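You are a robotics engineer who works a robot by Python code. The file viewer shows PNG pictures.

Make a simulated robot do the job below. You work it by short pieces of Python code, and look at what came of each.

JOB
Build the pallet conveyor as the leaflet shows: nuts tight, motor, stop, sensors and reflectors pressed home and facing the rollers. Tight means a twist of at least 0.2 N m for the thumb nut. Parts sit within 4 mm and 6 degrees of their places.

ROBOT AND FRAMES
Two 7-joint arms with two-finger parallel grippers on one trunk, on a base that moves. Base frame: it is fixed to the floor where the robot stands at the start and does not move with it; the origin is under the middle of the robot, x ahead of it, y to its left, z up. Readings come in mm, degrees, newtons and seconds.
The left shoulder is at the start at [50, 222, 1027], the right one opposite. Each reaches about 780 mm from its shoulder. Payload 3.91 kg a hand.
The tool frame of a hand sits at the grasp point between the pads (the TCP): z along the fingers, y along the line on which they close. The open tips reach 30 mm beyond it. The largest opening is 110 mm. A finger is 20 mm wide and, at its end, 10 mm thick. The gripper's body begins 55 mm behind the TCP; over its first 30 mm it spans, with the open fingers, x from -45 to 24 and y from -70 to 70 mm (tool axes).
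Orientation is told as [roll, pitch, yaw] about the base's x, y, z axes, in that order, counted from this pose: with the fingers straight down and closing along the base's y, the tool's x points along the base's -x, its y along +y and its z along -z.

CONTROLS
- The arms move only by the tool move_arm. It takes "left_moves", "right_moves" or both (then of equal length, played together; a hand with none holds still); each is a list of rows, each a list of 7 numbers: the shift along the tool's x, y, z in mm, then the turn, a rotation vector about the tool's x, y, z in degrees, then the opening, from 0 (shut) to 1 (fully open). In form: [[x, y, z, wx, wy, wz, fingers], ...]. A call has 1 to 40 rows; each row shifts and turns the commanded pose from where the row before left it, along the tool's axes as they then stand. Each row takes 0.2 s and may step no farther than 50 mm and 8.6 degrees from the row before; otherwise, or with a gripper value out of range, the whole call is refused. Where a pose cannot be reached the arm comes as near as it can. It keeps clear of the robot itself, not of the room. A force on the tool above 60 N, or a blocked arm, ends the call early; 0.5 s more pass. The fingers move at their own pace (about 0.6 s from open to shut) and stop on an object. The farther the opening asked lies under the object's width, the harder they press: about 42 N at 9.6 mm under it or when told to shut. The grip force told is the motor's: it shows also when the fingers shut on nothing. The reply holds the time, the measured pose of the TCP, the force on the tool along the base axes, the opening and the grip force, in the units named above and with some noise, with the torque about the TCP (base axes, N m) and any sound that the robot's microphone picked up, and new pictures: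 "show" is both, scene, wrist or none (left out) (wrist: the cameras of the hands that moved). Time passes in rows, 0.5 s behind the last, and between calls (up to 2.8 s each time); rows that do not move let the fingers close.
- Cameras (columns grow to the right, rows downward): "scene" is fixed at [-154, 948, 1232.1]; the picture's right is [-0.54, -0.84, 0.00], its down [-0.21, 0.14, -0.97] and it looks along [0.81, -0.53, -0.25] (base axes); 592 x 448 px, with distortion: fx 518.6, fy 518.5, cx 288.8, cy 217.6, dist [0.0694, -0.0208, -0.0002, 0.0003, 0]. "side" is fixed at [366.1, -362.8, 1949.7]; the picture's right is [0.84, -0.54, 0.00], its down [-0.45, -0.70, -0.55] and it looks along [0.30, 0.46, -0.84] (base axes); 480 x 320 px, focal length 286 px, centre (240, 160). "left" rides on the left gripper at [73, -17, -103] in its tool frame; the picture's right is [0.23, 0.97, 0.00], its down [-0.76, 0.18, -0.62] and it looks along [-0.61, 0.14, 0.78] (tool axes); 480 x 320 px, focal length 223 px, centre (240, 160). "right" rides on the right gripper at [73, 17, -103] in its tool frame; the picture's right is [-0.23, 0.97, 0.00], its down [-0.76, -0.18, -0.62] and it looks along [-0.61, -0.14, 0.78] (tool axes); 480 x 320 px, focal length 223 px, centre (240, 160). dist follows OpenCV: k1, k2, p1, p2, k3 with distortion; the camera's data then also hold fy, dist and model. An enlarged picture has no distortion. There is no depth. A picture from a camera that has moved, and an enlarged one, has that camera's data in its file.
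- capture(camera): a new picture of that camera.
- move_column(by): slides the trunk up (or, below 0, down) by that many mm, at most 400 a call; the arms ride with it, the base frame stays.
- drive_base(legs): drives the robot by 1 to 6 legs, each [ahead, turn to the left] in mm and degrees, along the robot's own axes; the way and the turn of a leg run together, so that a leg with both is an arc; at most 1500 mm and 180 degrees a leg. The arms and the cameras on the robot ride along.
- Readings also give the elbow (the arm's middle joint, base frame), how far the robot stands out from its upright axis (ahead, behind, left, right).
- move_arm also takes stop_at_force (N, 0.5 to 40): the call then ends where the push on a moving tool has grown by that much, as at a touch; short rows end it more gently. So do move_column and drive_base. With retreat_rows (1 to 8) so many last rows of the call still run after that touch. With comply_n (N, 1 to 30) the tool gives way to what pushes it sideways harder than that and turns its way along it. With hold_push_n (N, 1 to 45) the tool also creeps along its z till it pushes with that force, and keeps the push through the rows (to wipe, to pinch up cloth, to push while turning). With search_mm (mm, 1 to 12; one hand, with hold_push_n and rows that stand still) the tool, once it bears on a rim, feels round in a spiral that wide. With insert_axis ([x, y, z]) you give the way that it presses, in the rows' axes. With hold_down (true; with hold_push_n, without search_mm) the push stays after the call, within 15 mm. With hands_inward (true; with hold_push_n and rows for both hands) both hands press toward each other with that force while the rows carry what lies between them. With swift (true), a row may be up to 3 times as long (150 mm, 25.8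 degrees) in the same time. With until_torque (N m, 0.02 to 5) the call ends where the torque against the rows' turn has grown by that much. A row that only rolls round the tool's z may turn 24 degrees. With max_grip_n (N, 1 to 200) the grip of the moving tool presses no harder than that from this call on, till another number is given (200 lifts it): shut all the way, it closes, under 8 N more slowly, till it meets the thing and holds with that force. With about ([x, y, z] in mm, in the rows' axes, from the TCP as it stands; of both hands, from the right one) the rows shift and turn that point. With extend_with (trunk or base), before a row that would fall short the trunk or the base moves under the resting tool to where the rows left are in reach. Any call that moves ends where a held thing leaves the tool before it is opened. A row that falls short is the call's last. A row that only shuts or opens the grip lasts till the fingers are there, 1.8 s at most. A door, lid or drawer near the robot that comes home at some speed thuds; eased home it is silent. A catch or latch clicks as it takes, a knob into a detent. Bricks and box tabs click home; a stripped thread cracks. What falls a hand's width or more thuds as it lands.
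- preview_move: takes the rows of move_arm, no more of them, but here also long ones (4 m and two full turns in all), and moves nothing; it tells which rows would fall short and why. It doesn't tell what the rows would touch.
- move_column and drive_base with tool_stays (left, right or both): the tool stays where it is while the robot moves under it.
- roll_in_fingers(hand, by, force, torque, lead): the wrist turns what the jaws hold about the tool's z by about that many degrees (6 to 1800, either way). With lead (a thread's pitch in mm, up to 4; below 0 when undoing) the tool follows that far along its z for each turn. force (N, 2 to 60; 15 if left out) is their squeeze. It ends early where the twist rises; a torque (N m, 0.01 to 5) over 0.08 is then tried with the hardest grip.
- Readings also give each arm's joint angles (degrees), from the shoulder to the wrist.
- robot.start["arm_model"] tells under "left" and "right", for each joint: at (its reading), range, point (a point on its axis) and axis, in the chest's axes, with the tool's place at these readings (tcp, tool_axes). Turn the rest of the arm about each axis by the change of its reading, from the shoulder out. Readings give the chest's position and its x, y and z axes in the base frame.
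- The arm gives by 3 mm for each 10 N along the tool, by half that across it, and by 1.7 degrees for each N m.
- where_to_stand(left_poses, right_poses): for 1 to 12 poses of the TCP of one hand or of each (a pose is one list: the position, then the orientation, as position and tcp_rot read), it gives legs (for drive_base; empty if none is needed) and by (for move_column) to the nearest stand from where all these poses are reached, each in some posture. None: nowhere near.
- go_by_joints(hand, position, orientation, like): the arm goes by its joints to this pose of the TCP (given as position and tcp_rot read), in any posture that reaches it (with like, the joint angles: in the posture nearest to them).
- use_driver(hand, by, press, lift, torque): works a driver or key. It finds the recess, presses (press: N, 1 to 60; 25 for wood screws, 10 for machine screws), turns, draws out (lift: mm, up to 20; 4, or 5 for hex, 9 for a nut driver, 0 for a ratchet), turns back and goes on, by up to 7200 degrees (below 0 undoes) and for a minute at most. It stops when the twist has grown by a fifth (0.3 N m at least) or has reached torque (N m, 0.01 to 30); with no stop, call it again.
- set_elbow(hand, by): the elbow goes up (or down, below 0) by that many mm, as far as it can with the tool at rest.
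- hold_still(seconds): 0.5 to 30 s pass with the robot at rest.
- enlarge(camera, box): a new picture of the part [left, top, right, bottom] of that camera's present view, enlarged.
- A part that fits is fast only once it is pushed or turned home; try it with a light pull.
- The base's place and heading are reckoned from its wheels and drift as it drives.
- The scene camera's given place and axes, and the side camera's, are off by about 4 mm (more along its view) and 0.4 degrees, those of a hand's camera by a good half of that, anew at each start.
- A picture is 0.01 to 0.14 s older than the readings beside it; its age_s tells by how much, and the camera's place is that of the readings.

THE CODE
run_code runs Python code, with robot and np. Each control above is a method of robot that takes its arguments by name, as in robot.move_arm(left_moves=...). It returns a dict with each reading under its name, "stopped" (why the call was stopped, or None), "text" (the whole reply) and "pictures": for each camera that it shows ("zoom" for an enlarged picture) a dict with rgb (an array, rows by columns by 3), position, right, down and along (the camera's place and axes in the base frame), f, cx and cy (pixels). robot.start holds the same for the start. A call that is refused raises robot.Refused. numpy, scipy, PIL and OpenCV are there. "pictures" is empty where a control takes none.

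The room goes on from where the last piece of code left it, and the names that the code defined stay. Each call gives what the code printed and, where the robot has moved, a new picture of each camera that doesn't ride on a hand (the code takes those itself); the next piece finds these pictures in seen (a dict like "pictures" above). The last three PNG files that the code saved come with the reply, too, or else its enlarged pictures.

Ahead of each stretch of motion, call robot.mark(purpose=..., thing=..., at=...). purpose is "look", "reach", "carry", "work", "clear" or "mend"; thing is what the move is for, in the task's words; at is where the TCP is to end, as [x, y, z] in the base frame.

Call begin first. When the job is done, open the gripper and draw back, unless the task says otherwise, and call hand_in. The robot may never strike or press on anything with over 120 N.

Request:
begin()

```text
The code runs in /workdir/runs/start0.
time: 0.0
left_position: [250.5, 124.4, 1206.4]
left_tcp_rot: [-0.1, -0.1, 0.2]
left_ft_force: [0.0, -0.5, -0.4]
left_torque: [-0.01, 0.04, 0.0]
left_finger_gap: 110.0
left_finger_force: 0.0
left_joint angles: [152.7, 32.7, -91.5, 93.2, -31.4, 115.1, -105.9]
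left_elbow: [170.2, 369.1, 1260.1]
right_position: [398.8, -60.7, 1226.4]
right_tcp_rot: [0.0, -0.1, 0.0]
right_ft_force: [-0.2, 0.3, -0.4]
right_torque: [-0.02, -0.02, 0.03]
right_finger_gap: 110.0
right_finger_force: 0.1
right_joint angles: [149.1, 5.2, -115.6, 50.5, -33.3, 115.2, -135.4]
right_elbow: [209.0, -229.1, 1276.7]
trunk travel left (down, up): [-269.0, 213.0]
robot x, y, heading: [1.5, 0.1, -0.2]
stands out: [447.0, 293.0, 427.0, 306.0]
chest position: [-1.0, 0.8, 1027.4]
chest axes: [[1.0, 0.0, 0.0], [0.0, 1.0, 0.0], [0.0, 0.0, 1.0]]
at 0 s; pictures: scene, side
```

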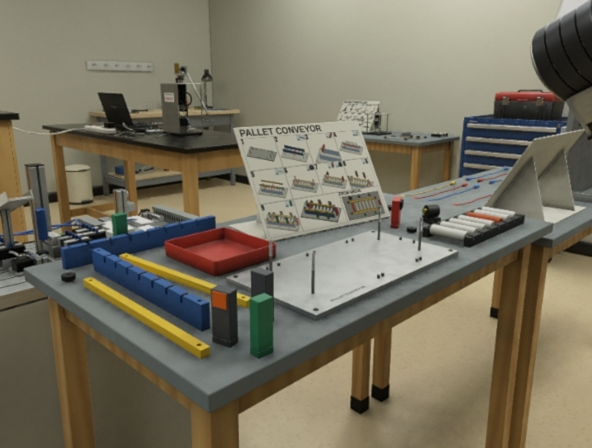

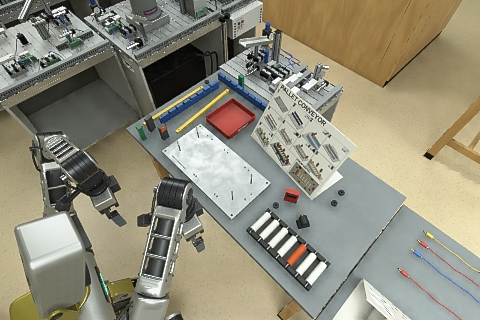

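```python
from PIL import Image
import cv2
print(robot.start.keys())
print(robot.start["arm_model"])
def sv(p,name):
    Image.fromarray(np.asarray(p['rgb']).astype(np.uint8)).save(name)
r=robot.enlarge(camera="scene", box=[228,115,392,240])
print(r.keys()); z=r['pictures']['zoom']; print({k:(v if k!='rgb' else v.shape) for k,v in z.items()})
sv(z,'a.png')
r=robot.enlarge(camera="side", box=[245,75,365,205]); sv(r['pictures']['zoom'],'b.png')
r=robot.enlarge(camera="side", box=[120,60,360,300]); sv(r['pictures']['zoom'],'c.png')
```

```text
dict_keys(['stopped', 'text', 'time', 'left_position', 'left_tcp_rot', 'left_ft_force', 'left_torque', 'left_finger_gap', 'left_finger_force', 'left_joint angles', 'left_elbow', 'right_position', 'right_tcp_rot', 'right_ft_force', 'right_torque', 'right_finger_gap', 'right_finger_force', 'right_joint angles', 'right_elbow', 'trunk travel left (down, up)', 'robot x, y, heading', 'stands out', 'chest position', 'chest axes', 'pictures', 'arm_model'])
{'left': {'at': [152.73, 32.72, -91.51, 93.16, -31.38, 115.15, -105.88], 'range': [[-66.0, 170.0], [-23.0, 147.0], [-147.0, 147.0], [2.0, 144.0], [-164.0, 164.0], [-115.0, 115.0], [-172.0, 172.0]], 'point': [[50.0, 157.8, 0.0], [50.0, 222.2, 0.0], [84.4, 270.5, 66.8], [170.1, 366.3, 231.9], [201.1, 296.0, 286.7], [249.9, 125.7, 370.1], [250.0, 125.6, 315.1]], 'axis': [[0.0, -1.0, 0.0], [-0.8889, 0.0, 0.4581], [-0.3854, -0.5405, -0.7478], [0.8821, 0.0221, -0.4706], [-0.2493, 0.8696, -0.4263], [0.9612, 0.2758, 0.0005], [-0.0009, 0.0013, 1.0]], 'slides': [False, False, False, False, False, False, False], 'tcp': [250.1, 125.5, 180.1], 'tool_axes': [[-1.0, -0.0023, -0.0009], [-0.0023, 1.0, -0.0013], [0.0009, -0.0013, -1.0]]}, 'right': {'at': [149.08, 5.25, -115.59, 50.54, -33.33, 115.16, -135.37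], 'range': [[-66.0, 170.0], [-23.0, 147.0], [-147.0, 147.0], [2.0, 144.0], [-164.0, 164.0], [-115.0, 115.0], [-172.0, 172.0]], 'point': [[50.0, -157.8, 0.0], [50.0, -222.2, 0.0], [95.7, -230.4, 76.3], [210.6, -231.5, 251.2], [272.6, -185.8, 305.6], [398.7, -61.3, 389.0], [398.7, -61.3, 334.0]], 'axis': [[0.0, -1.0, 0.0], [0.8578, 0.0, -0.5139], [0.5118, -0.0914, 0.8543], [-0.7534, 0.43, 0.4974], [0.644, 0.6354, 0.4262], [-0.7024, 0.7117, 0.0003], [0.0005, 0.001, -1.0]], 'slides': [False, False, False, False, False, False, False], 'tcp': [398.8, -61.1, 199.0], 'tool_axes': [[-1.0, 0.0002, -0.0005], [0.0002, 1.0, 0.001], [0.0005, 0.001, -1.0]]}}
dict_keys(['stopped', 'text', '3.61 times; it has an f, cx and cy of its own', 'pictures'])
{'position': array([-154. ,  948. , 1232.1]), 'right': array([-0.544 , -0.8391,  0.    ]), 'down': array([-0.2126,  0.1378, -0.9674]), 'along': array([ 0.8117, -0.5262, -0.2534]), 'f': 1872.8, 'cx': 219.8, 'cy': 369.3, 'age_s': 0.023, 'rgb': (450, 592, 3)}
at 0 s; pictures: a.png, b.png, c.png
```

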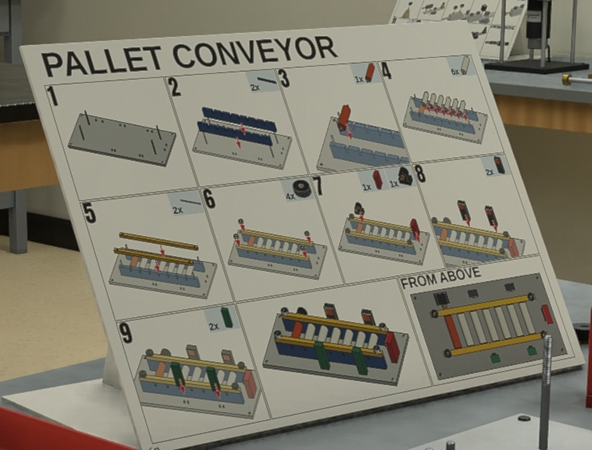

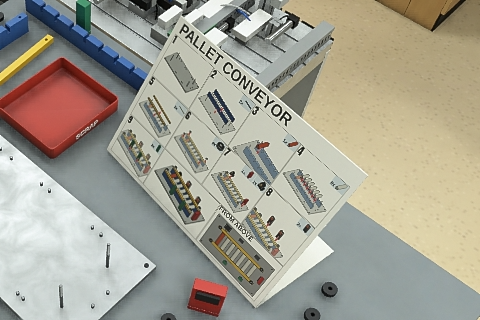

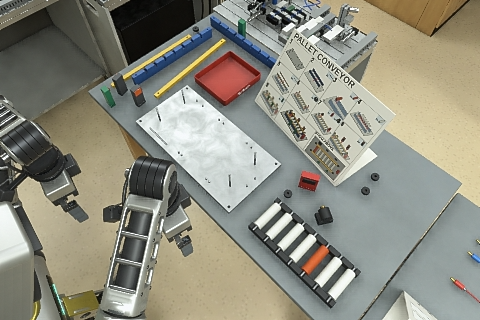

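```python
def zoom(cam,box):
    r=robot.enlarge(camera=cam, box=[int(round(b)) for b in box]); return r['pictures']['zoom']
def up(img,s): return cv2.resize(np.asarray(img).astype(np.uint8),None,fx=s,fy=s,interpolation=cv2.INTER_CUBIC)
z=zoom('scene',[232,130,322,198]); Image.fromarray(up(z['rgb'],2)).save('a.png')
z=zoom('scene',[296,124,386,192]); Image.fromarray(up(z['rgb'],2)).save('b.png')
z=zoom('scene',[296,168,392,240]); Image.fromarray(up(z['rgb'],2)).save('c.png')
```

```text
at 0 s; pictures: a.png, b.png, c.png
```

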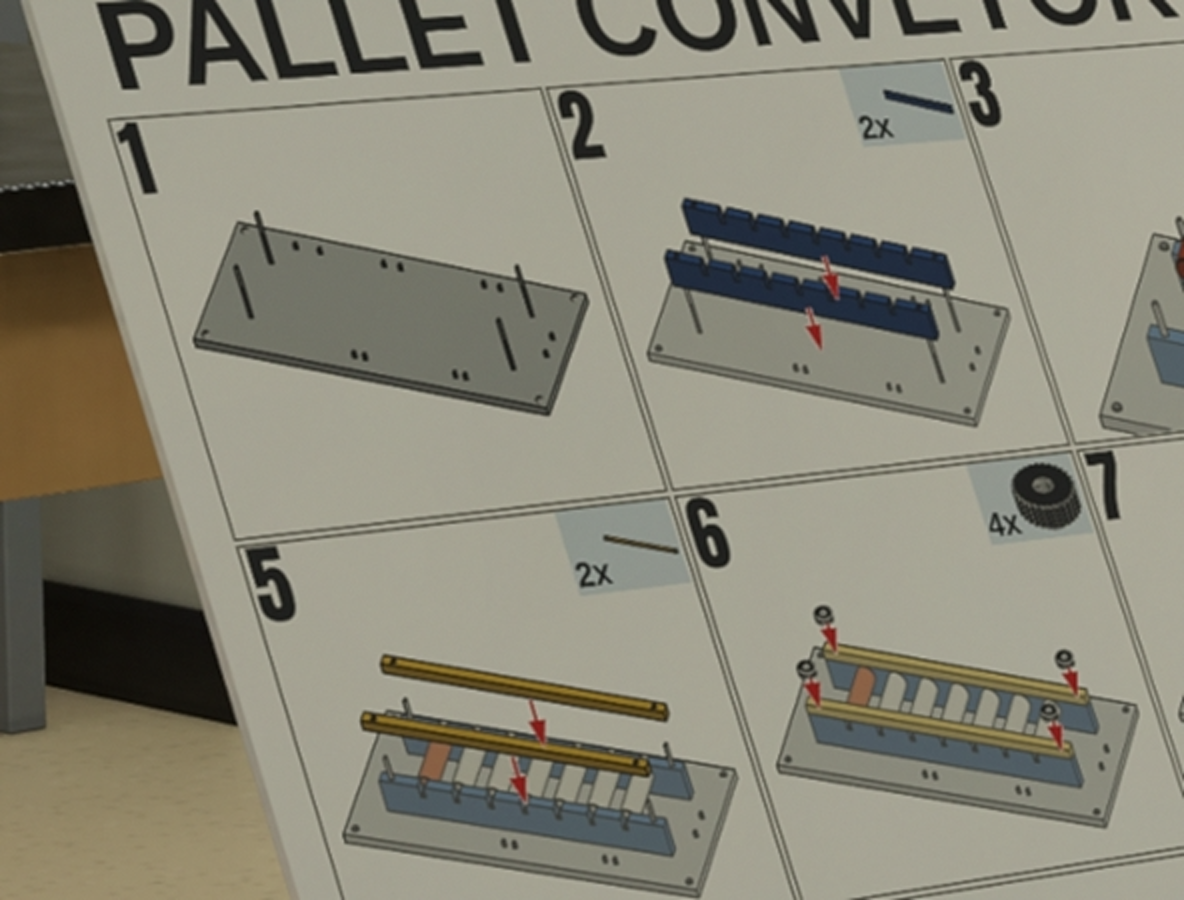

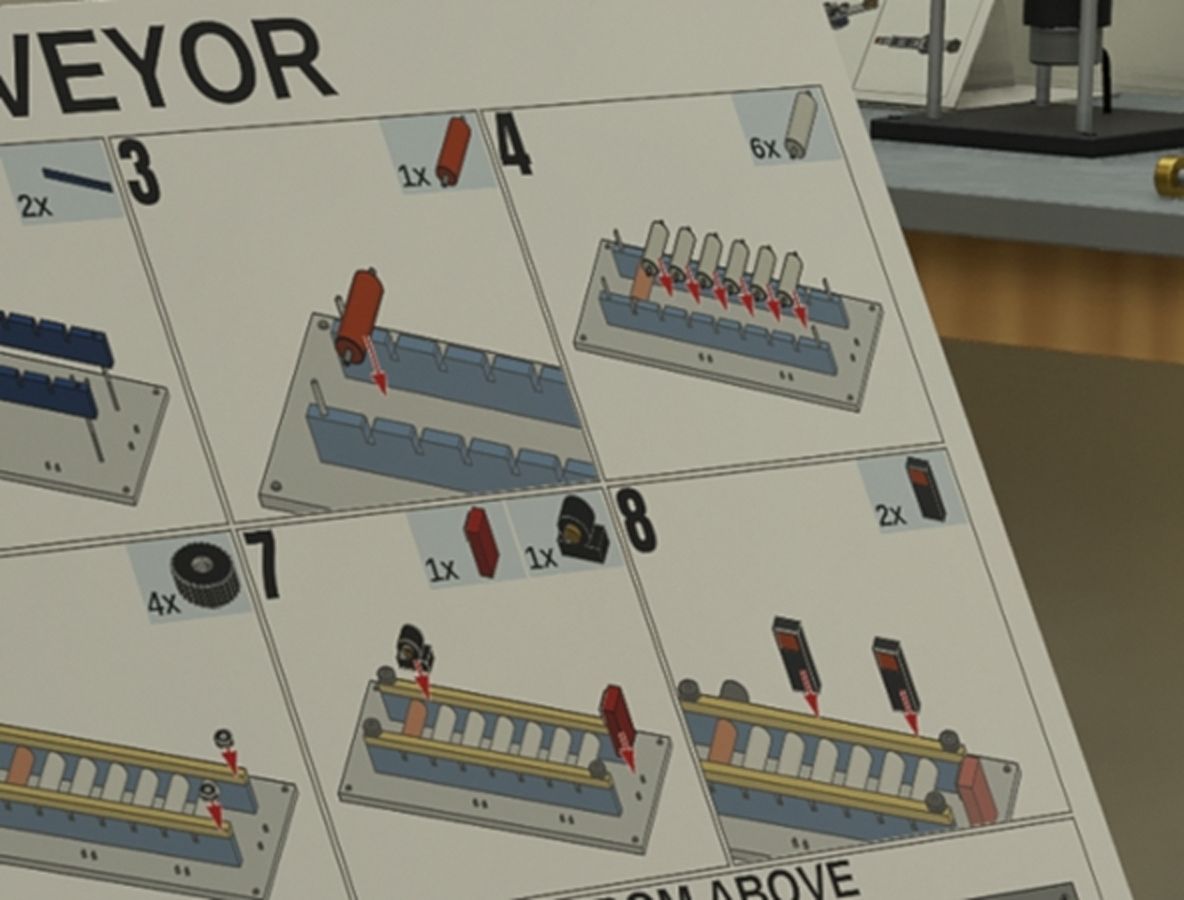

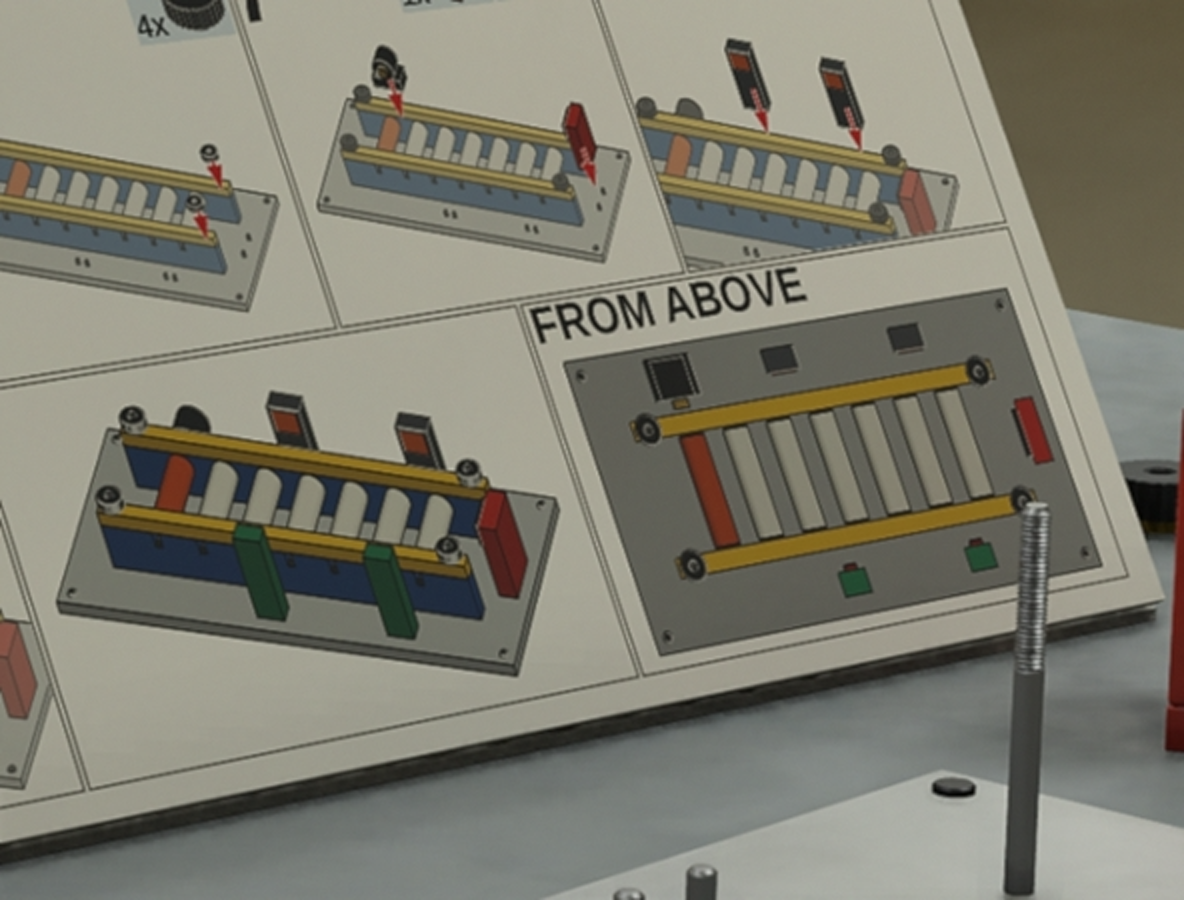

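```python
z=zoom('scene',[246,190,336,250]); Image.fromarray(up(z['rgb'],2)).save('a.png')
z=zoom('scene',[40,200,300,370]); Image.fromarray(up(z['rgb'],2)).save('b.png')
z=zoom('scene',[350,170,540,290]); Image.fromarray(up(z['rgb'],2)).save('c.png')
```

```text
at 0 s; pictures: a.png, b.png, c.png
```

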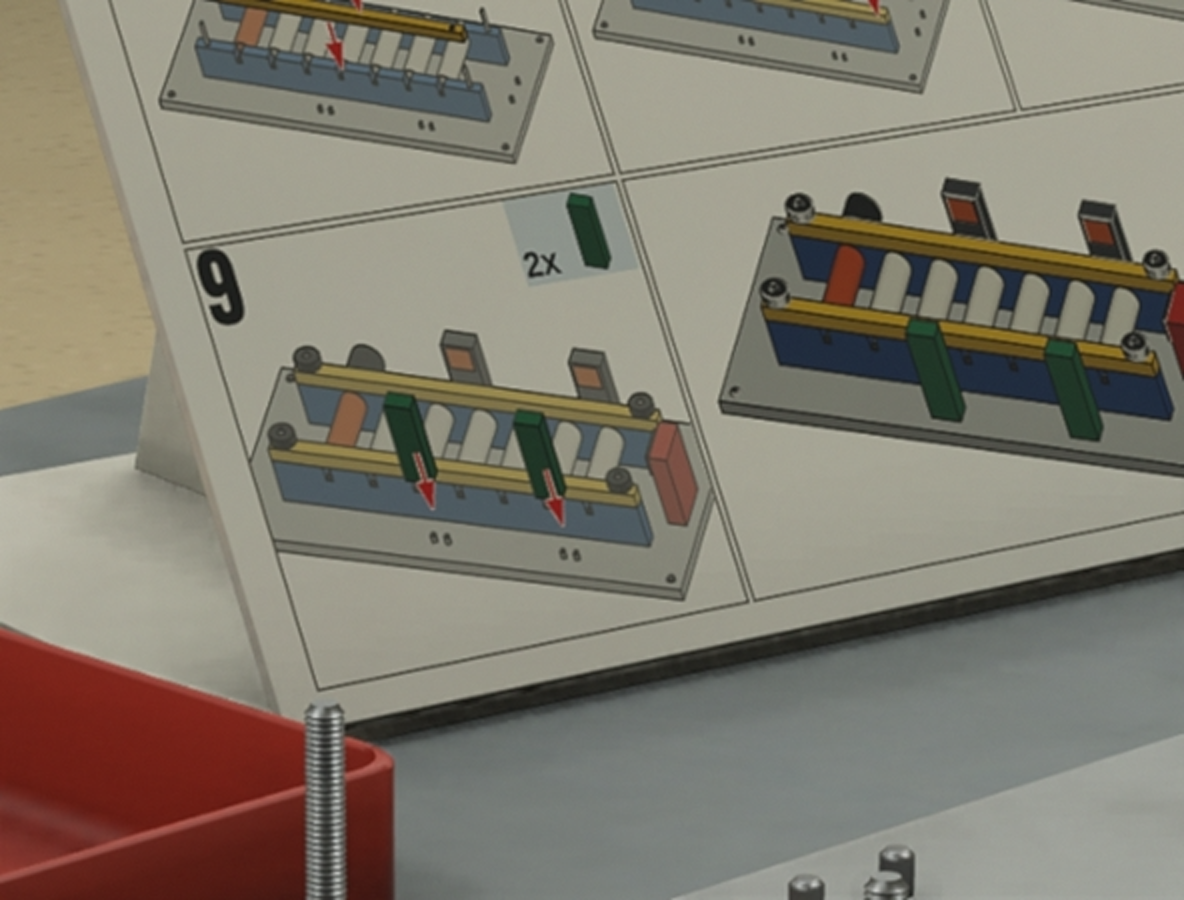

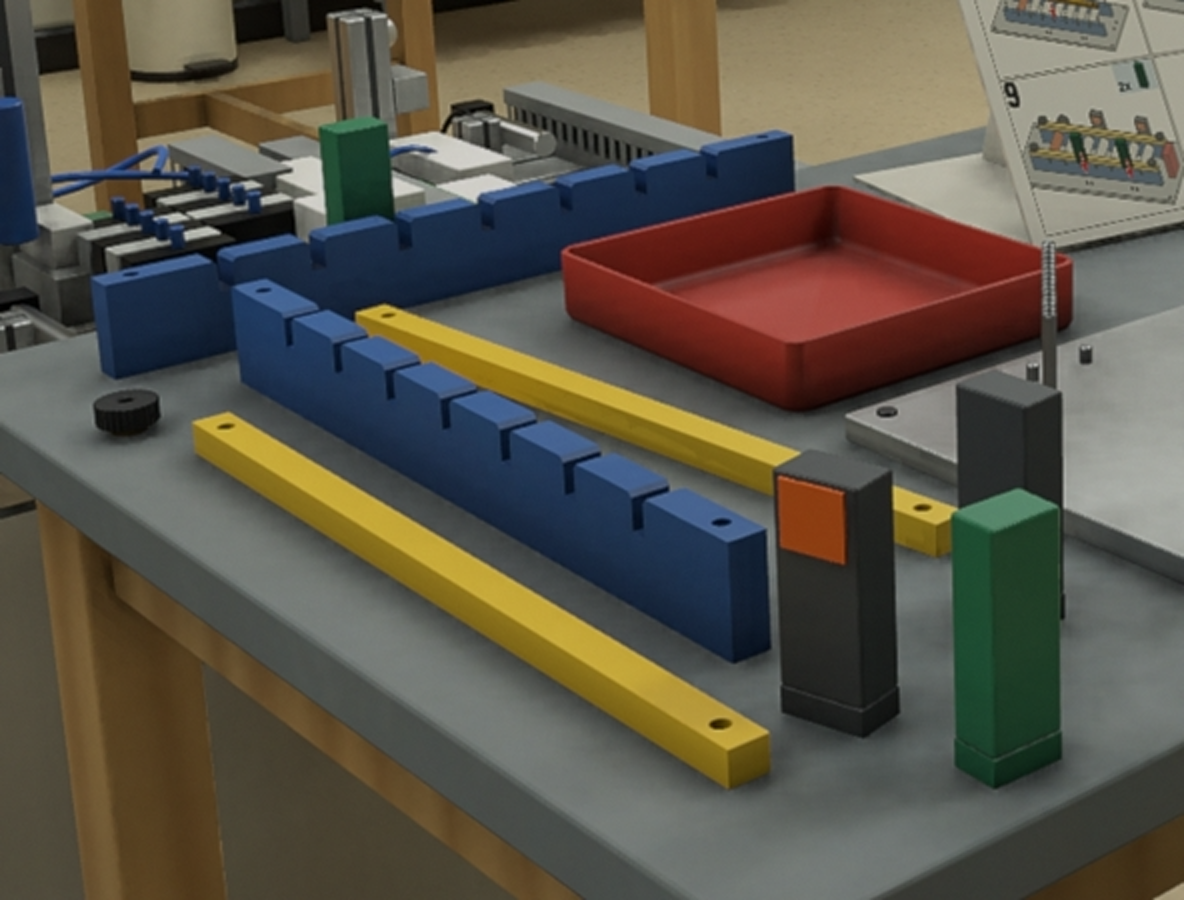

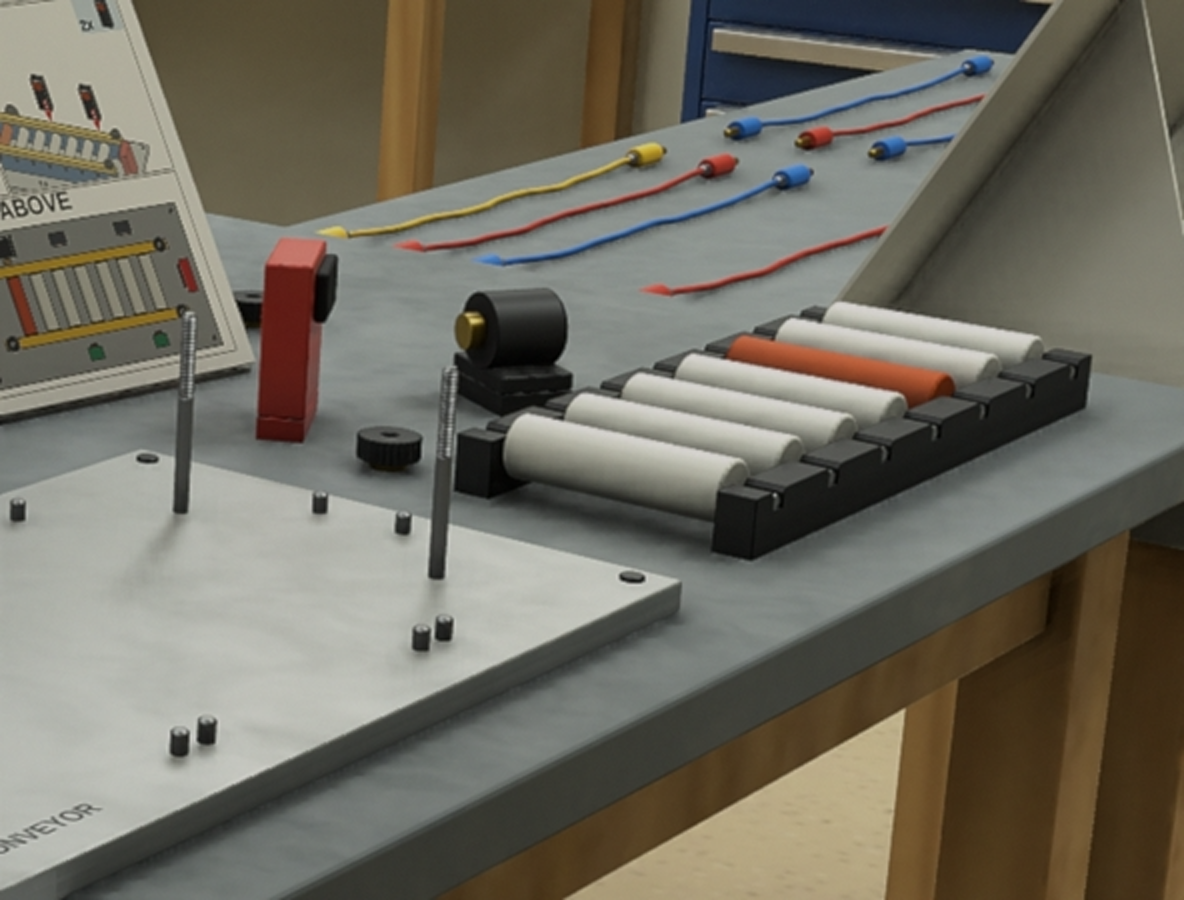

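```python
z=zoom('side',[125,65,275,165]); Image.fromarray(up(z['rgb'],2.5)).save('a.png')
z=zoom('side',[155,120,305,220]); Image.fromarray(up(z['rgb'],2.5)).save('b.png')
z=zoom('side',[225,180,390,295]); Image.fromarray(up(z['rgb'],2.5)).save('c.png')
```

```text
at 0 s; pictures: a.png, b.png, c.png
```

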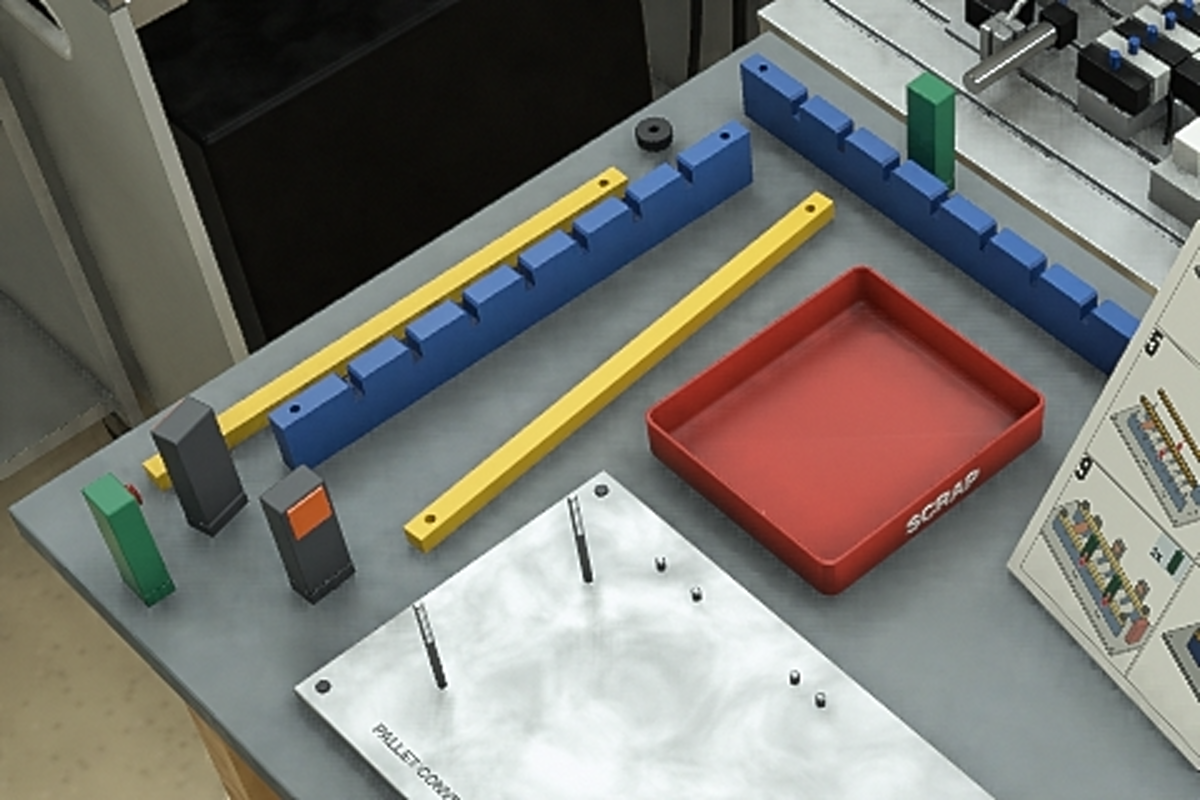

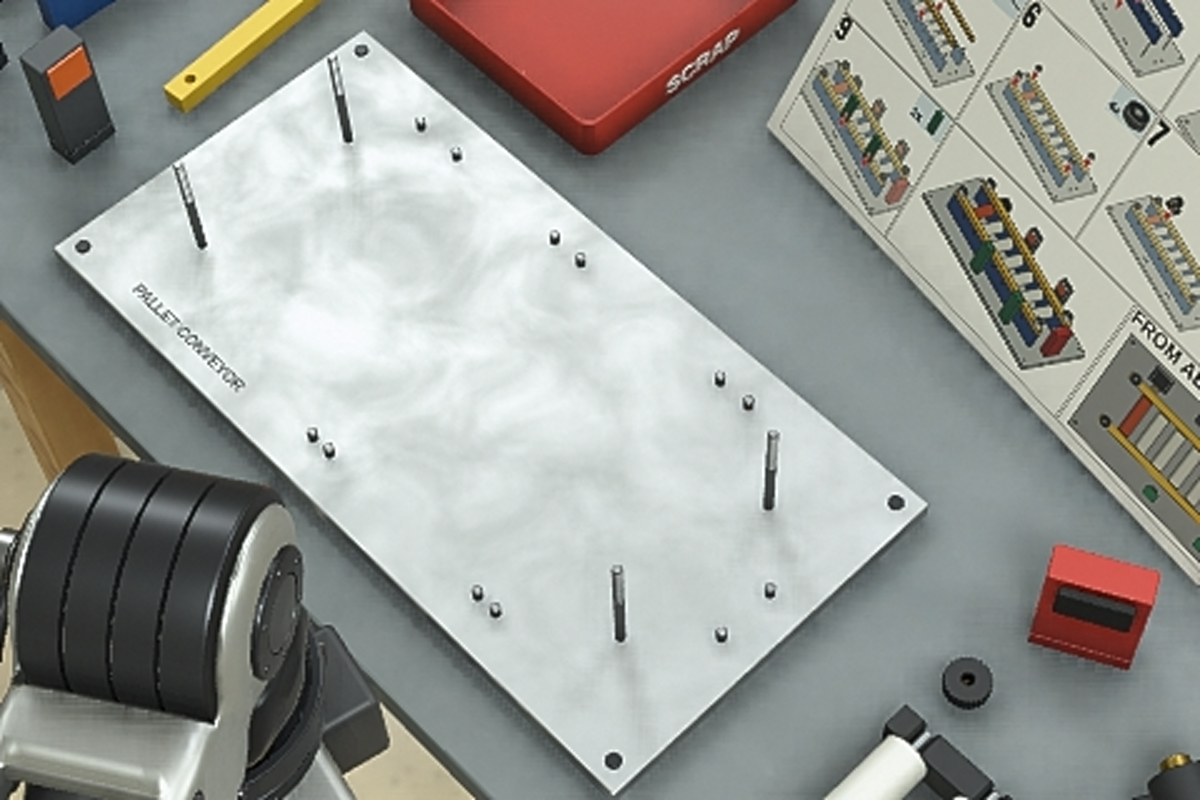

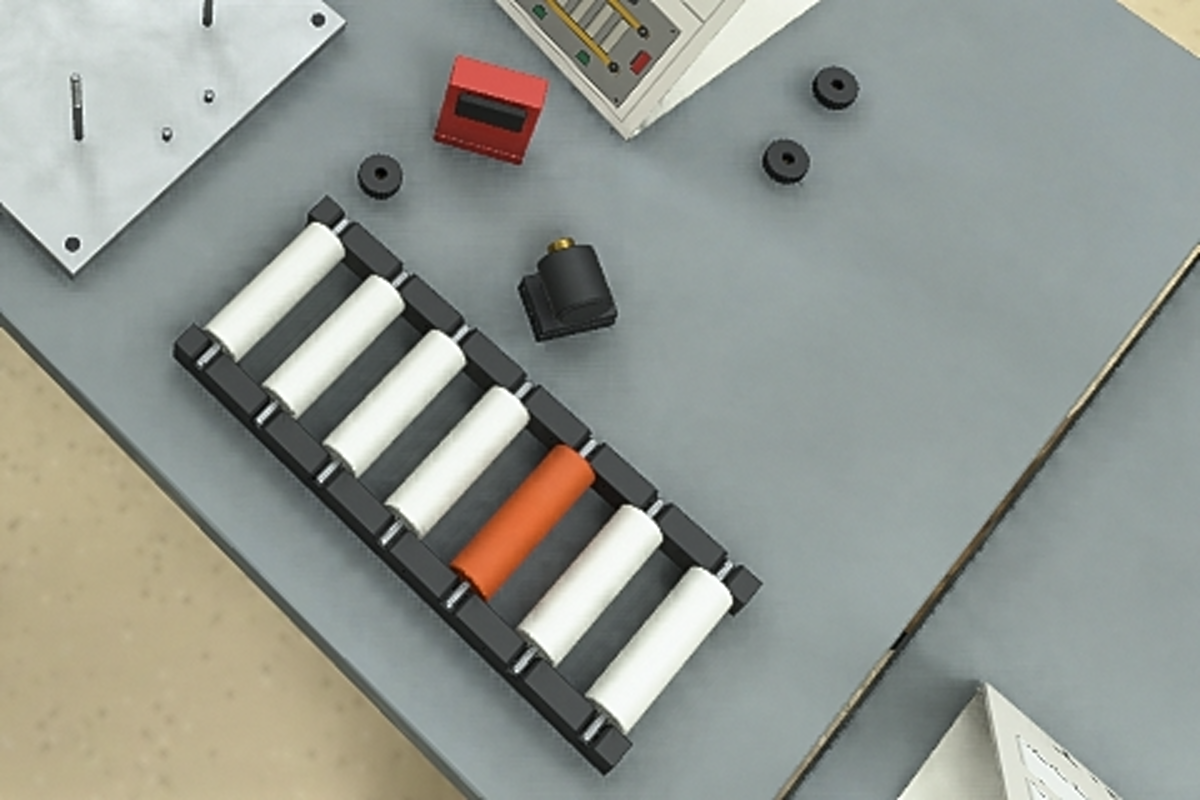

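```python
import pickle, os
Z={}
def Zs(name,cam,box,s=2,fn=None):
    z=zoom(cam,box); z=dict(z); z['s']=s; z['cam']=cam; Z[name]=z
    if fn: Image.fromarray(up(z['rgb'],s)).save(fn)
    return z
def ray(z,u,v,s=None):
    if isinstance(z,str): z=Z[z]
    s=s or z.get('s',1)
    d=np.array(z['right'])*(u/s-z['cx'])/z['f']+np.array(z['down'])*(v/s-z['cy'])/z['f']+np.array(z['along'])
    return np.array(z['position'],float), d/np.linalg.norm(d)
def proj(z,P,s=None):
    if isinstance(z,str): z=Z[z]
    s=s or z.get('s',1)
    d=np.asarray(P,float)-z['position']
    w=d@z['along']
    return np.stack([(d@z['right']/w*z['f']+z['cx'])*s,(d@z['down']/w*z['f']+z['cy'])*s],-1)
def tri(*rays):
    A=np.zeros((3,3));b=np.zeros(3)
    for o,d in rays:
        M=np.eye(3)-np.outer(d,d);A+=M;b+=M@o
    P=np.linalg.solve(A,b)
    e=[np.linalg.norm(np.cross(P-o,d)) for o,d in rays]
    return P,np.round(e,2)
def onz(r,h):
    o,d=r; return o+d*(h-o[2])/d[2]
np.set_printoptions(precision=2,suppress=True,linewidth=160)
Zs('sd_plate','side',[155,120,305,220],2.5)
Zs('sd_left','side',[125,65,275,165],2.5)
Zs('sd_right','side',[225,180,390,295],2.5)
Zs('sc_left','scene',[40,200,300,370],2)
Zs('sc_right','scene',[350,170,540,290],2)
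Zs('sc_plate','scene',[215,190,465,330],2,'a.png')
for k in Z: print(k,Z[k]['f'],Z[k]['cx'],Z[k]['cy'],Z[k]['rgb'].shape)
```

```text
sd_plate 915.6 272.0 128.0 (320, 480, 3)
sd_left 915.6 368.0 304.0 (320, 480, 3)
sd_right 796.1 52.2 -55.7 (320, 480, 3)
sc_left 1197.1 566.1 70.4 (450, 592, 3)
sc_right 1647.4 -194.0 185.9 (450, 592, 3)
sc_plate 1235.6 175.5 124.6 (450, 592, 3)
at 0 s; pictures: a.png
```

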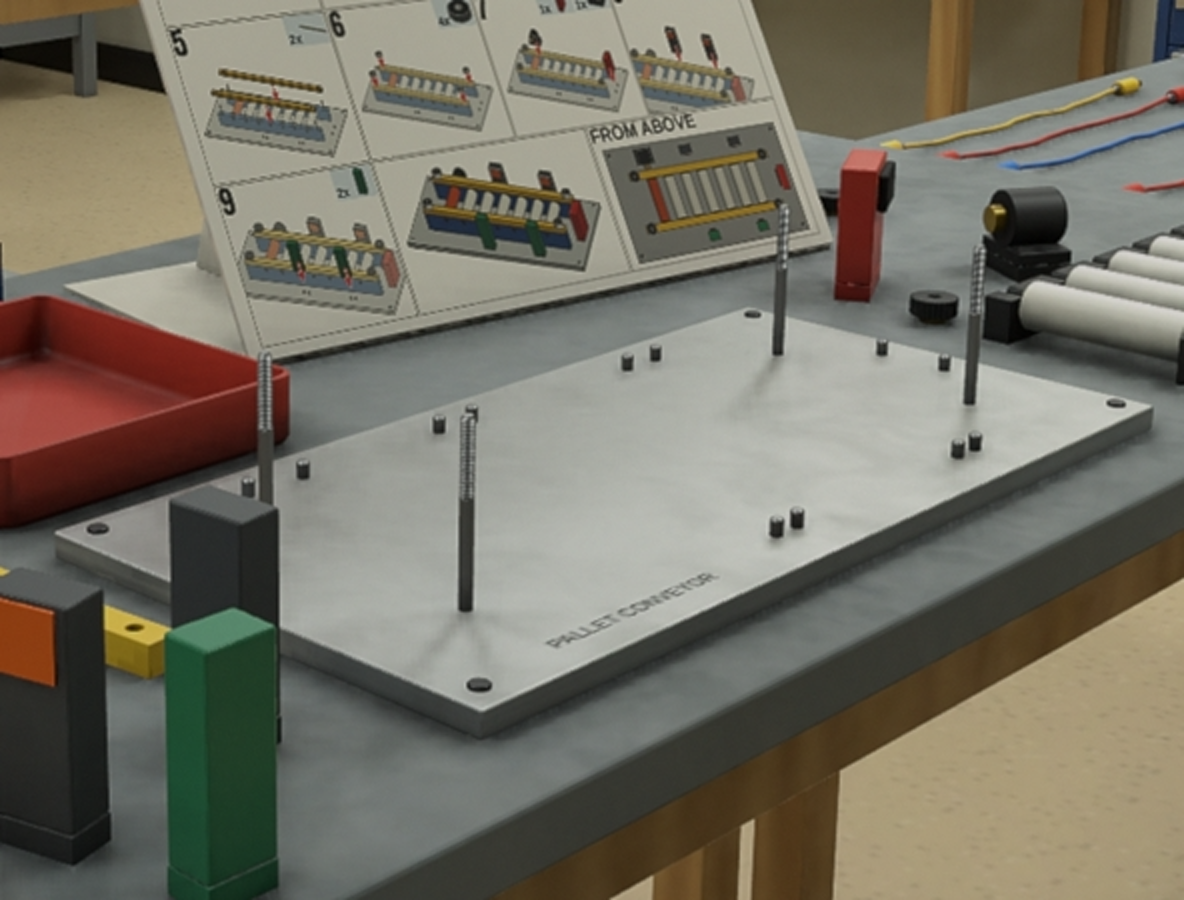

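```python
pairs={
'scrFL':('sd_plate',361,50,'sc_plate',97,528),'scrNL':('sd_plate',83,246,'sc_plate',479,685),
'scrFR':('sd_plate',896,502,'sc_plate',752,314),'scrNR':('sd_plate',613,761,'sc_plate',1116,403),
'tFL':('sd_plate',334,59,'sc_plate',264,354),'tNL':('sd_plate',179,165,'sc_plate',467,417),'bNL':('sd_plate',202,246,'sc_plate',465,608),
'tFR':('sd_plate',773,434,'sc_plate',783,206),'bFR':('sd_plate',768,508,'sc_plate',778,353),
'tNR':('sd_plate',617,569,'sc_plate',979,246),'bNR':('sd_plate',620,639,'sc_plate',969,402),
'm1':('sd_plate',420,121,'sc_plate',248,481),'m2':('sd_plate',456,151,'sc_plate',303,462),
's1a':('sd_plate',555,234,'sc_plate',439,418),'s1b':('sd_plate',580,256,'sc_plate',472,407),
's2a':('sd_plate',720,375,'sc_plate',627,356),'s2b':('sd_plate',748,399,'sc_plate',656,347),
'stF':('sd_plate',770,587,'sc_plate',882,342),'stN':('sd_plate',721,631,'sc_plate',944,357),
'r1a':('sd_plate',312,431,'sc_plate',777,519),'r1b':('sd_plate',328,447,'sc_plate',797,510),
'r2a':('sd_plate',477,589,'sc_plate',958,441),'r2b':('sd_plate',495,606,'sc_plate',975,434),
'railA_near':('sd_left',294,409,'sc_left',721,522),'railA_far':('sd_left',725,135,'sc_left',263,290),
'railB_left':('sd_left',763,68,'sc_left',131,274),
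'barA_far':('sd_left',603,183,'sc_left',226,426),
'barB_far':('sd_left',810,208,'sc_left',388,315),'barB_near':('sd_left',430,519,'sc_left',922,508),
'nut1':('sd_left',653,129,'sc_left',126,400),
'refl1':('sd_left',107,490,'sc_left',1005,510),'refl2':('sd_left',930,88,'sc_left',354,125),
'sen1':('sd_left',184,421,'sc_left',833,467),'sen2':('sd_left',292,488,'sc_left',1009,387),
'nut2':('sd_right',381,173,'sc_right',389,434),'stop':('sd_right',500,83,'sc_right',296,252),
'motorshaft':('sd_right',561,243,'sc_right',464,331),
}
T={}
for k,(a,u,v,b,u2,v2) in pairs.items():
    P,e=tri(ray(a,u,v),ray(b,u2,v2));T[k]=P;print(k,P,e)
for a,b in [('tFL','tFR'),('tNL','tNR'),('tFL','tNL'),('tFR','tNR'),('railA_near','railA_far'),('barB_far','barB_near'),('m1','m2'),('s1a','s1b'),('s2a','s2b'),('stF','stN'),('r1a','r1b'),('r2a','r2b')]:
    d=T[b]-T[a];print(a,b,np.linalg.norm(d),np.degrees(np.arctan2(d[1],d[0])))
```

```text
scrFL [700.27 515.87 862.56] [2.83 2.83]
scrNL [493.38 472.5  862.25] [2.18 2.18]
scrFR [791.02  77.89 863.25] [2.47 2.47]
scrNR [583.76  34.38 863.22] [2.26 2.26]
tFL [661.38 458.29 937.48] [3.09 3.09]
tNL [552.61 436.3  938.  ] [2.39 2.39]
bNL [552.09 435.98 861.67] [2.85 2.85]
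tFR [732.11 113.94 939.14] [2.83 2.83]
bFR [731.55 113.09 862.48] [2.97 2.97]
tNR [623.61  91.19 939.43] [2.36 2.36]
bNR [623.26  90.54 862.45] [2.9 2.9]
m1 [701.75 443.01 868.24] [2.7 2.7]
m2 [708.51 411.22 868.64] [2.69 2.69]
s1a [726.37 326.94 868.6 ] [2.34 2.34]
s1b [730.28 305.52 868.97] [2.33 2.33]
s2a [753.58 194.15 869.02] [2.41 2.41]
s2b [757.71 172.39 869.17] [2.17 2.17]
stF [703.16  70.   868.92] [2.15 2.15]
stN [667.59  62.76 869.  ] [2.21 2.21]
r1a [545.59 285.09 868.89] [2.05 2.05]
r1b [548.3  271.39 869.03] [2.23 2.23]
r2a [573.13 152.16 869.51] [2.03 2.03]
r2b [576.01 138.46 869.46] [1.95 1.95]
railA_near [562.8  649.59 894.51] [2.71 2.71]
railA_far [909.04 718.83 894.78] [2.9 2.9]
railB_left [965.25 763.47 894.7 ] [3.13 3.13]
barA_far [831.36 755.15 863.26] [3.15 3.15]
barB_far [937.27 657.31 863.44] [3.05 3.05]
barB_near [601.17 551.78 862.9 ] [2.58 2.58]
nut1 [886.37 783.88 863.15] [3.08 3.08]
refl1 [438.07 609.44 935.93] [1.28 1.28]
refl2 [1024.52  643.23  935.46] [3.03 3.03]
sen1 [497.09 637.6  934.85] [2.81 2.81]
sen2 [528.8  554.51 935.54] [2.3 2.3]
nut2 [761.   -27.01 864.39] [2.56 2.56]
stop [829.93 -37.9  926.21] [2.83 2.83]
motorshaft [ 813.25 -123.97  884.21] [1.83 1.83]
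tFL tFR 351.5390339739671 -78.3914363535878
tNL tNR 352.34571472750423 -78.37482057737533
tFL tNL 110.96356035952581 -168.572323898338
tFR tNR 110.860896297585 -168.15503201936087
railA_near railA_far 353.09865453372885 11.309146334063717
barB_far barB_near 352.27254608275445 -162.56837294620126
m1 m2 32.5046774952953 -78.00739993170171
s1a s1b 21.779630122931135 -79.63356112978697
s2a s2b 22.14944651462396 -79.25142087000236
stF stN 36.3061153963442 -168.49100330028534
r1a r1b 13.959830852686512 -78.81829528158077
r2a r2b 13.99781765678024 -78.09513407494936
at 0 s; pictures: none, as the robot has not moved
```

```python
Zs('sd_rob','side',[0,120,300,320],2.5,'a.png')
Zs('sd_all','side',[0,0,480,320],2.5,'b.png')
Zs('sc_all','scene',[0,0,592,448],2,'c.png')
```

```text
at 0 s; pictures: a.png, b.png, c.png
```

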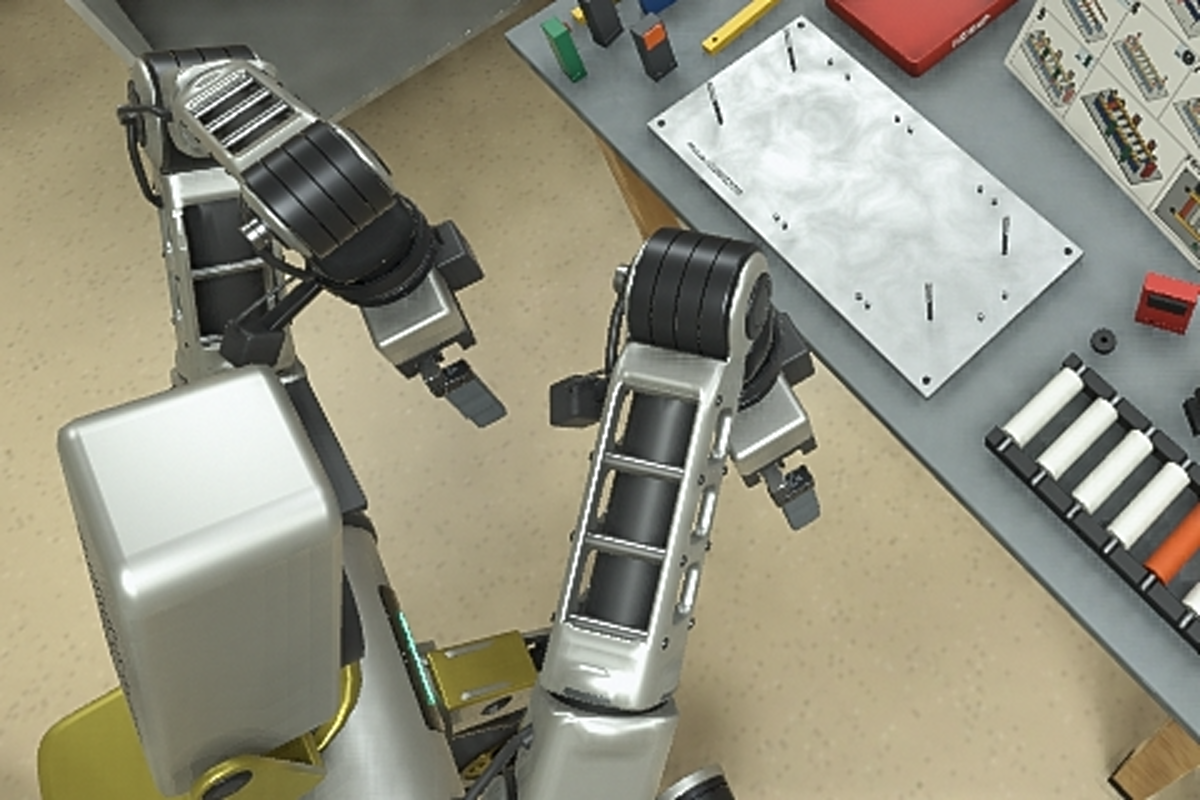

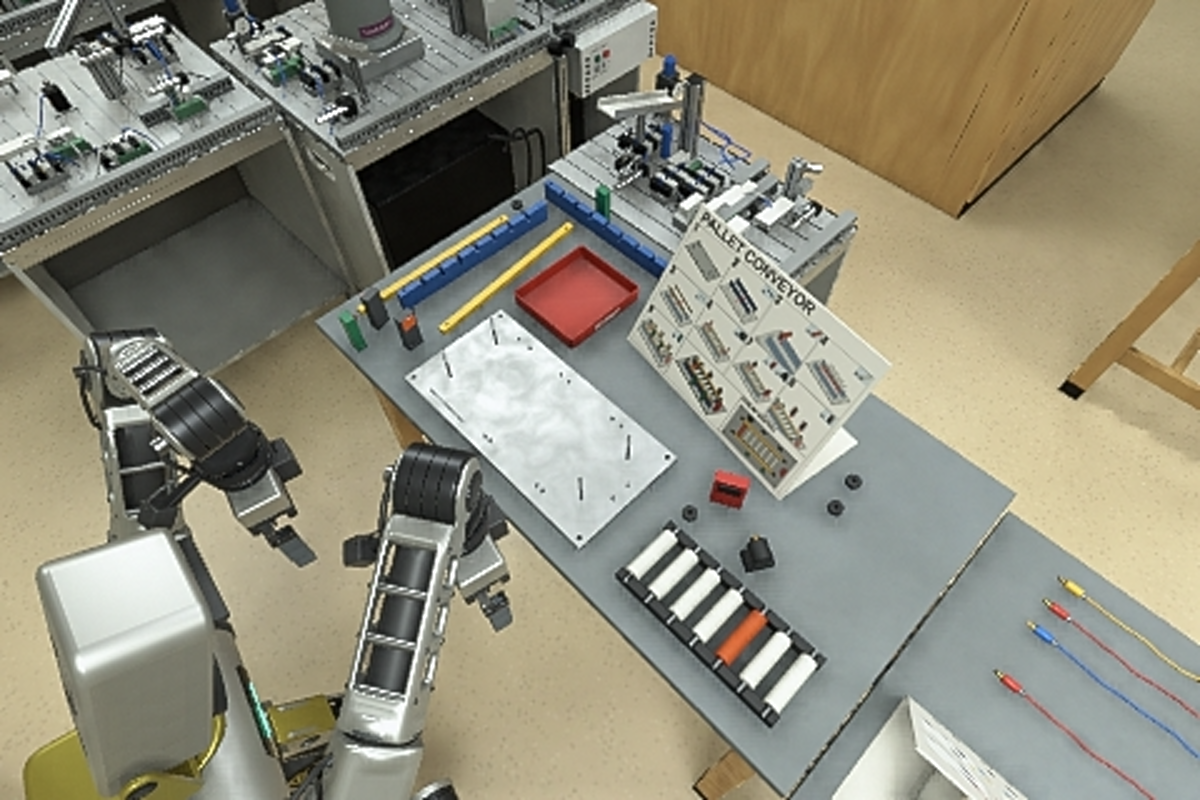

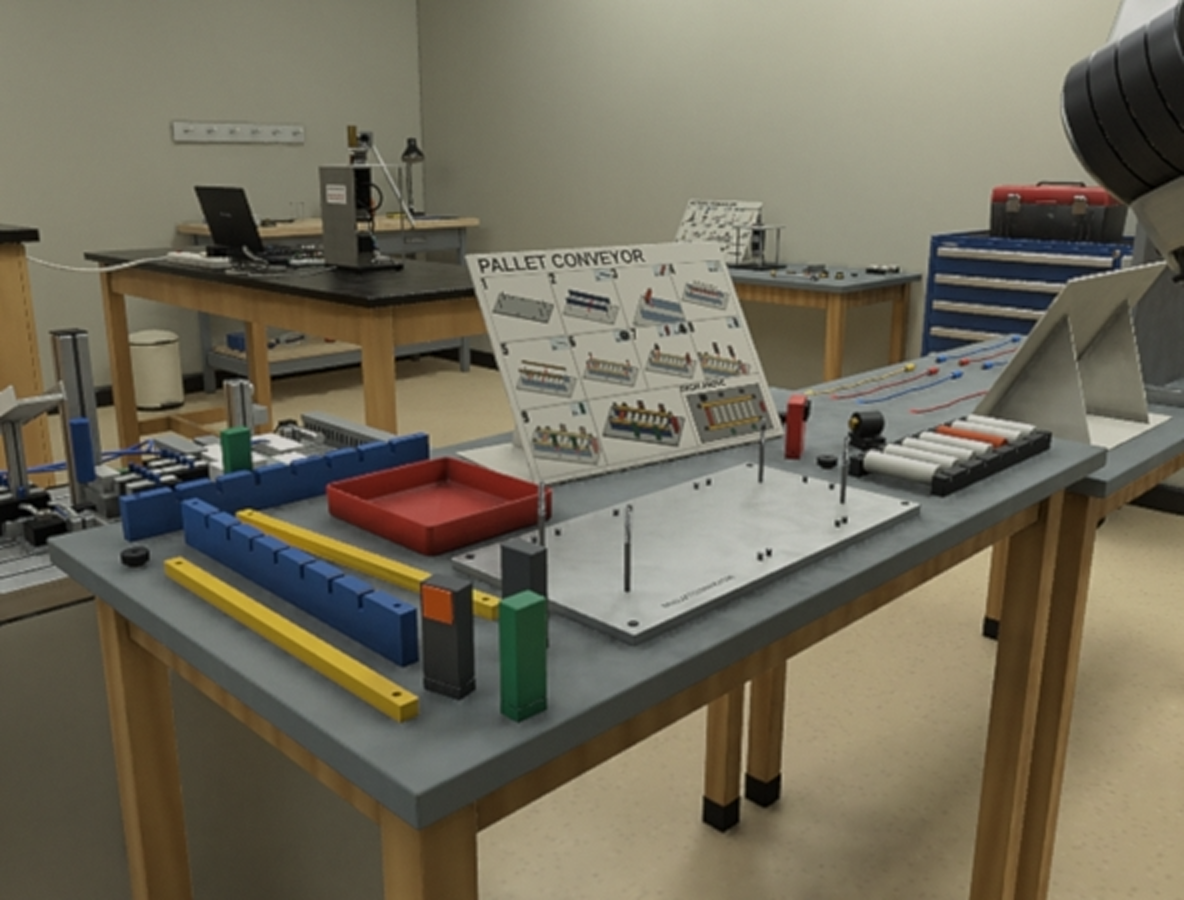

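```python
print('tableNL',tri(ray('sd_all',316,320),ray('sc_all',418,796)))
print('tableFL',tri(ray('sd_all',546,180),ray('sc_all',50,540)))
print('leafTL',tri(ray('sd_all',703,203),ray('sc_all',465,253)))
print('leafTR',tri(ray('sd_all',891,364),ray('sc_all',717,241)))
print('leafBL',tri(ray('sd_all',627,339),ray('sc_all',536,482)))
print('leafBR',tri(ray('sd_all',779,497),ray('sc_all',783,434)))
print('railB_right', onz(ray('sc_left',763,136),894.7), onz(ray('sc_left',131,274),894.7))
print('barA_near', onz(ray('sc_left',720,723),863), onz(ray('sc_left',226,426),863))
for n,(u,v) in dict(tNL=(316,320),tFL=(546,180),tFR=(1015,495),tNR=(785,798),tray1=(582,246),tray2=(638,290),tray3=(574,341),tray4=(516,292)).items(): print(n,onz(ray('sd_all',u,v),850 if n[1]!='r' else 880))
for n,(u,v) in dict(nut3=(786,158),nut4=(835,85)).items(): print(n,onz(ray('sd_right',u,v),864))
for n,(u,v) in dict(r0n=(208,353),r0f=(342,225),r6n=(594,727),r6f=(727,569)).items(): print(n,onz(ray('sd_right',u,v),868))
print('legs floor', onz(ray('sd_all',700,793),0),onz(ray('sd_all',700,785),50))
print('MPS', onz(ray('sd_all',5,262),750), onz(ray('sd_all',280,110),750), onz(ray('sd_all',350,292),30),onz(ray('sd_all',200,377),30))
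print('robot base', [onz(ray('sd_rob',u,v),h) for u,v,h in [(525,632,250),(545,700,250),(430,650,250),(40,750,250),(120,690,250)]])
print('head',[onz(ray('sd_rob',u,v),h) for u,v,h in [(65,430,1350),(130,580,1350),(270,370,1350),(330,505,1350)]])
print(proj('sd_rob',[[0,0,0],[0,0,300],[0,0,1027],[50,222,1027],[50,-222,1027],[300,0,100],[200,0,100],[100,0,850],[150,0,850]]))
```

```text
tableNL (array([389.27, 715.08, 847.21]), array([0.34, 0.34]))
tableFL (array([994.39, 841.43, 847.75]), array([10.69, 10.69]))
leafTL (array([1031.95,  343.29, 1118.85]), array([4.07, 4.07]))
leafTR (array([1050.97,  -76.9 , 1117.95]), array([1.53, 1.53]))
leafBL (array([879.81, 334.02, 860.1 ]), array([3.99, 3.99]))
leafBR (array([904.07, -84.92, 857.23]), array([0.69, 0.69]))
railB_right [1048.24  415.21  894.7 ] [974.28 763.89 894.7 ]
barA_near [490.82 684.96 863.  ] [839.52 755.57 863.  ]
tNL [389.   711.98 850.  ]
tFL [985.25 824.11 850.  ]
tFR [1244.93 -297.64  850.  ]
tNR [ 620.14 -428.93  850.  ]
tray1 [926.31 572.56 880.  ]
tray2 [954.99 408.3  880.  ]
tray3 [780.16 368.08 880.  ]
tray4 [748.25 535.68 880.  ]
nut3 [ 966.94 -151.6   864.  ]
nut4 [1025.6  -131.91  864.  ]
r0n [610.39 -64.94 868.  ]
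r0f [718.69 -43.81 868.  ]
r6n [ 665.04 -332.25  868.  ]
r6f [ 774.36 -310.62  868.  ]
legs floor [ 652.4  -361.42    0.  ] [ 655.09 -348.28   50.  ]
MPS [-147.77 1363.65  750.  ] [ 575.83 1576.34  750.  ] [ 554.43 1571.32   30.  ] [  -0.77 1488.35   30.  ]
robot base [array([ 34.2, 244.1, 250. ]), array([ 25.06, 146.56, 250.  ]), array([-85.09, 293.24, 250.  ]), array([-560.63,  453.09,  250.  ]), array([-456.55,  472.82,  250.  ])]
head [array([  77.2 ,   85.44, 1350.  ]), array([  90.5 ,  -16.71, 1350.  ]), array([ 179.89,   60.49, 1350.  ]), array([ 186.29,  -33.56, 1350.  ])]
[[ 617.68  828.04]
 [ 557.95  813.03]
 [ 263.42  739.04]
 [ 254.9   451.44]
 [ 432.05 1012.87]
 [ 789.26  696.42]
 [ 728.39  737.28]
 [ 481.89  695.98]
 [ 535.93  662.73]]
at 0 s; pictures: none, as the robot has not moved
```

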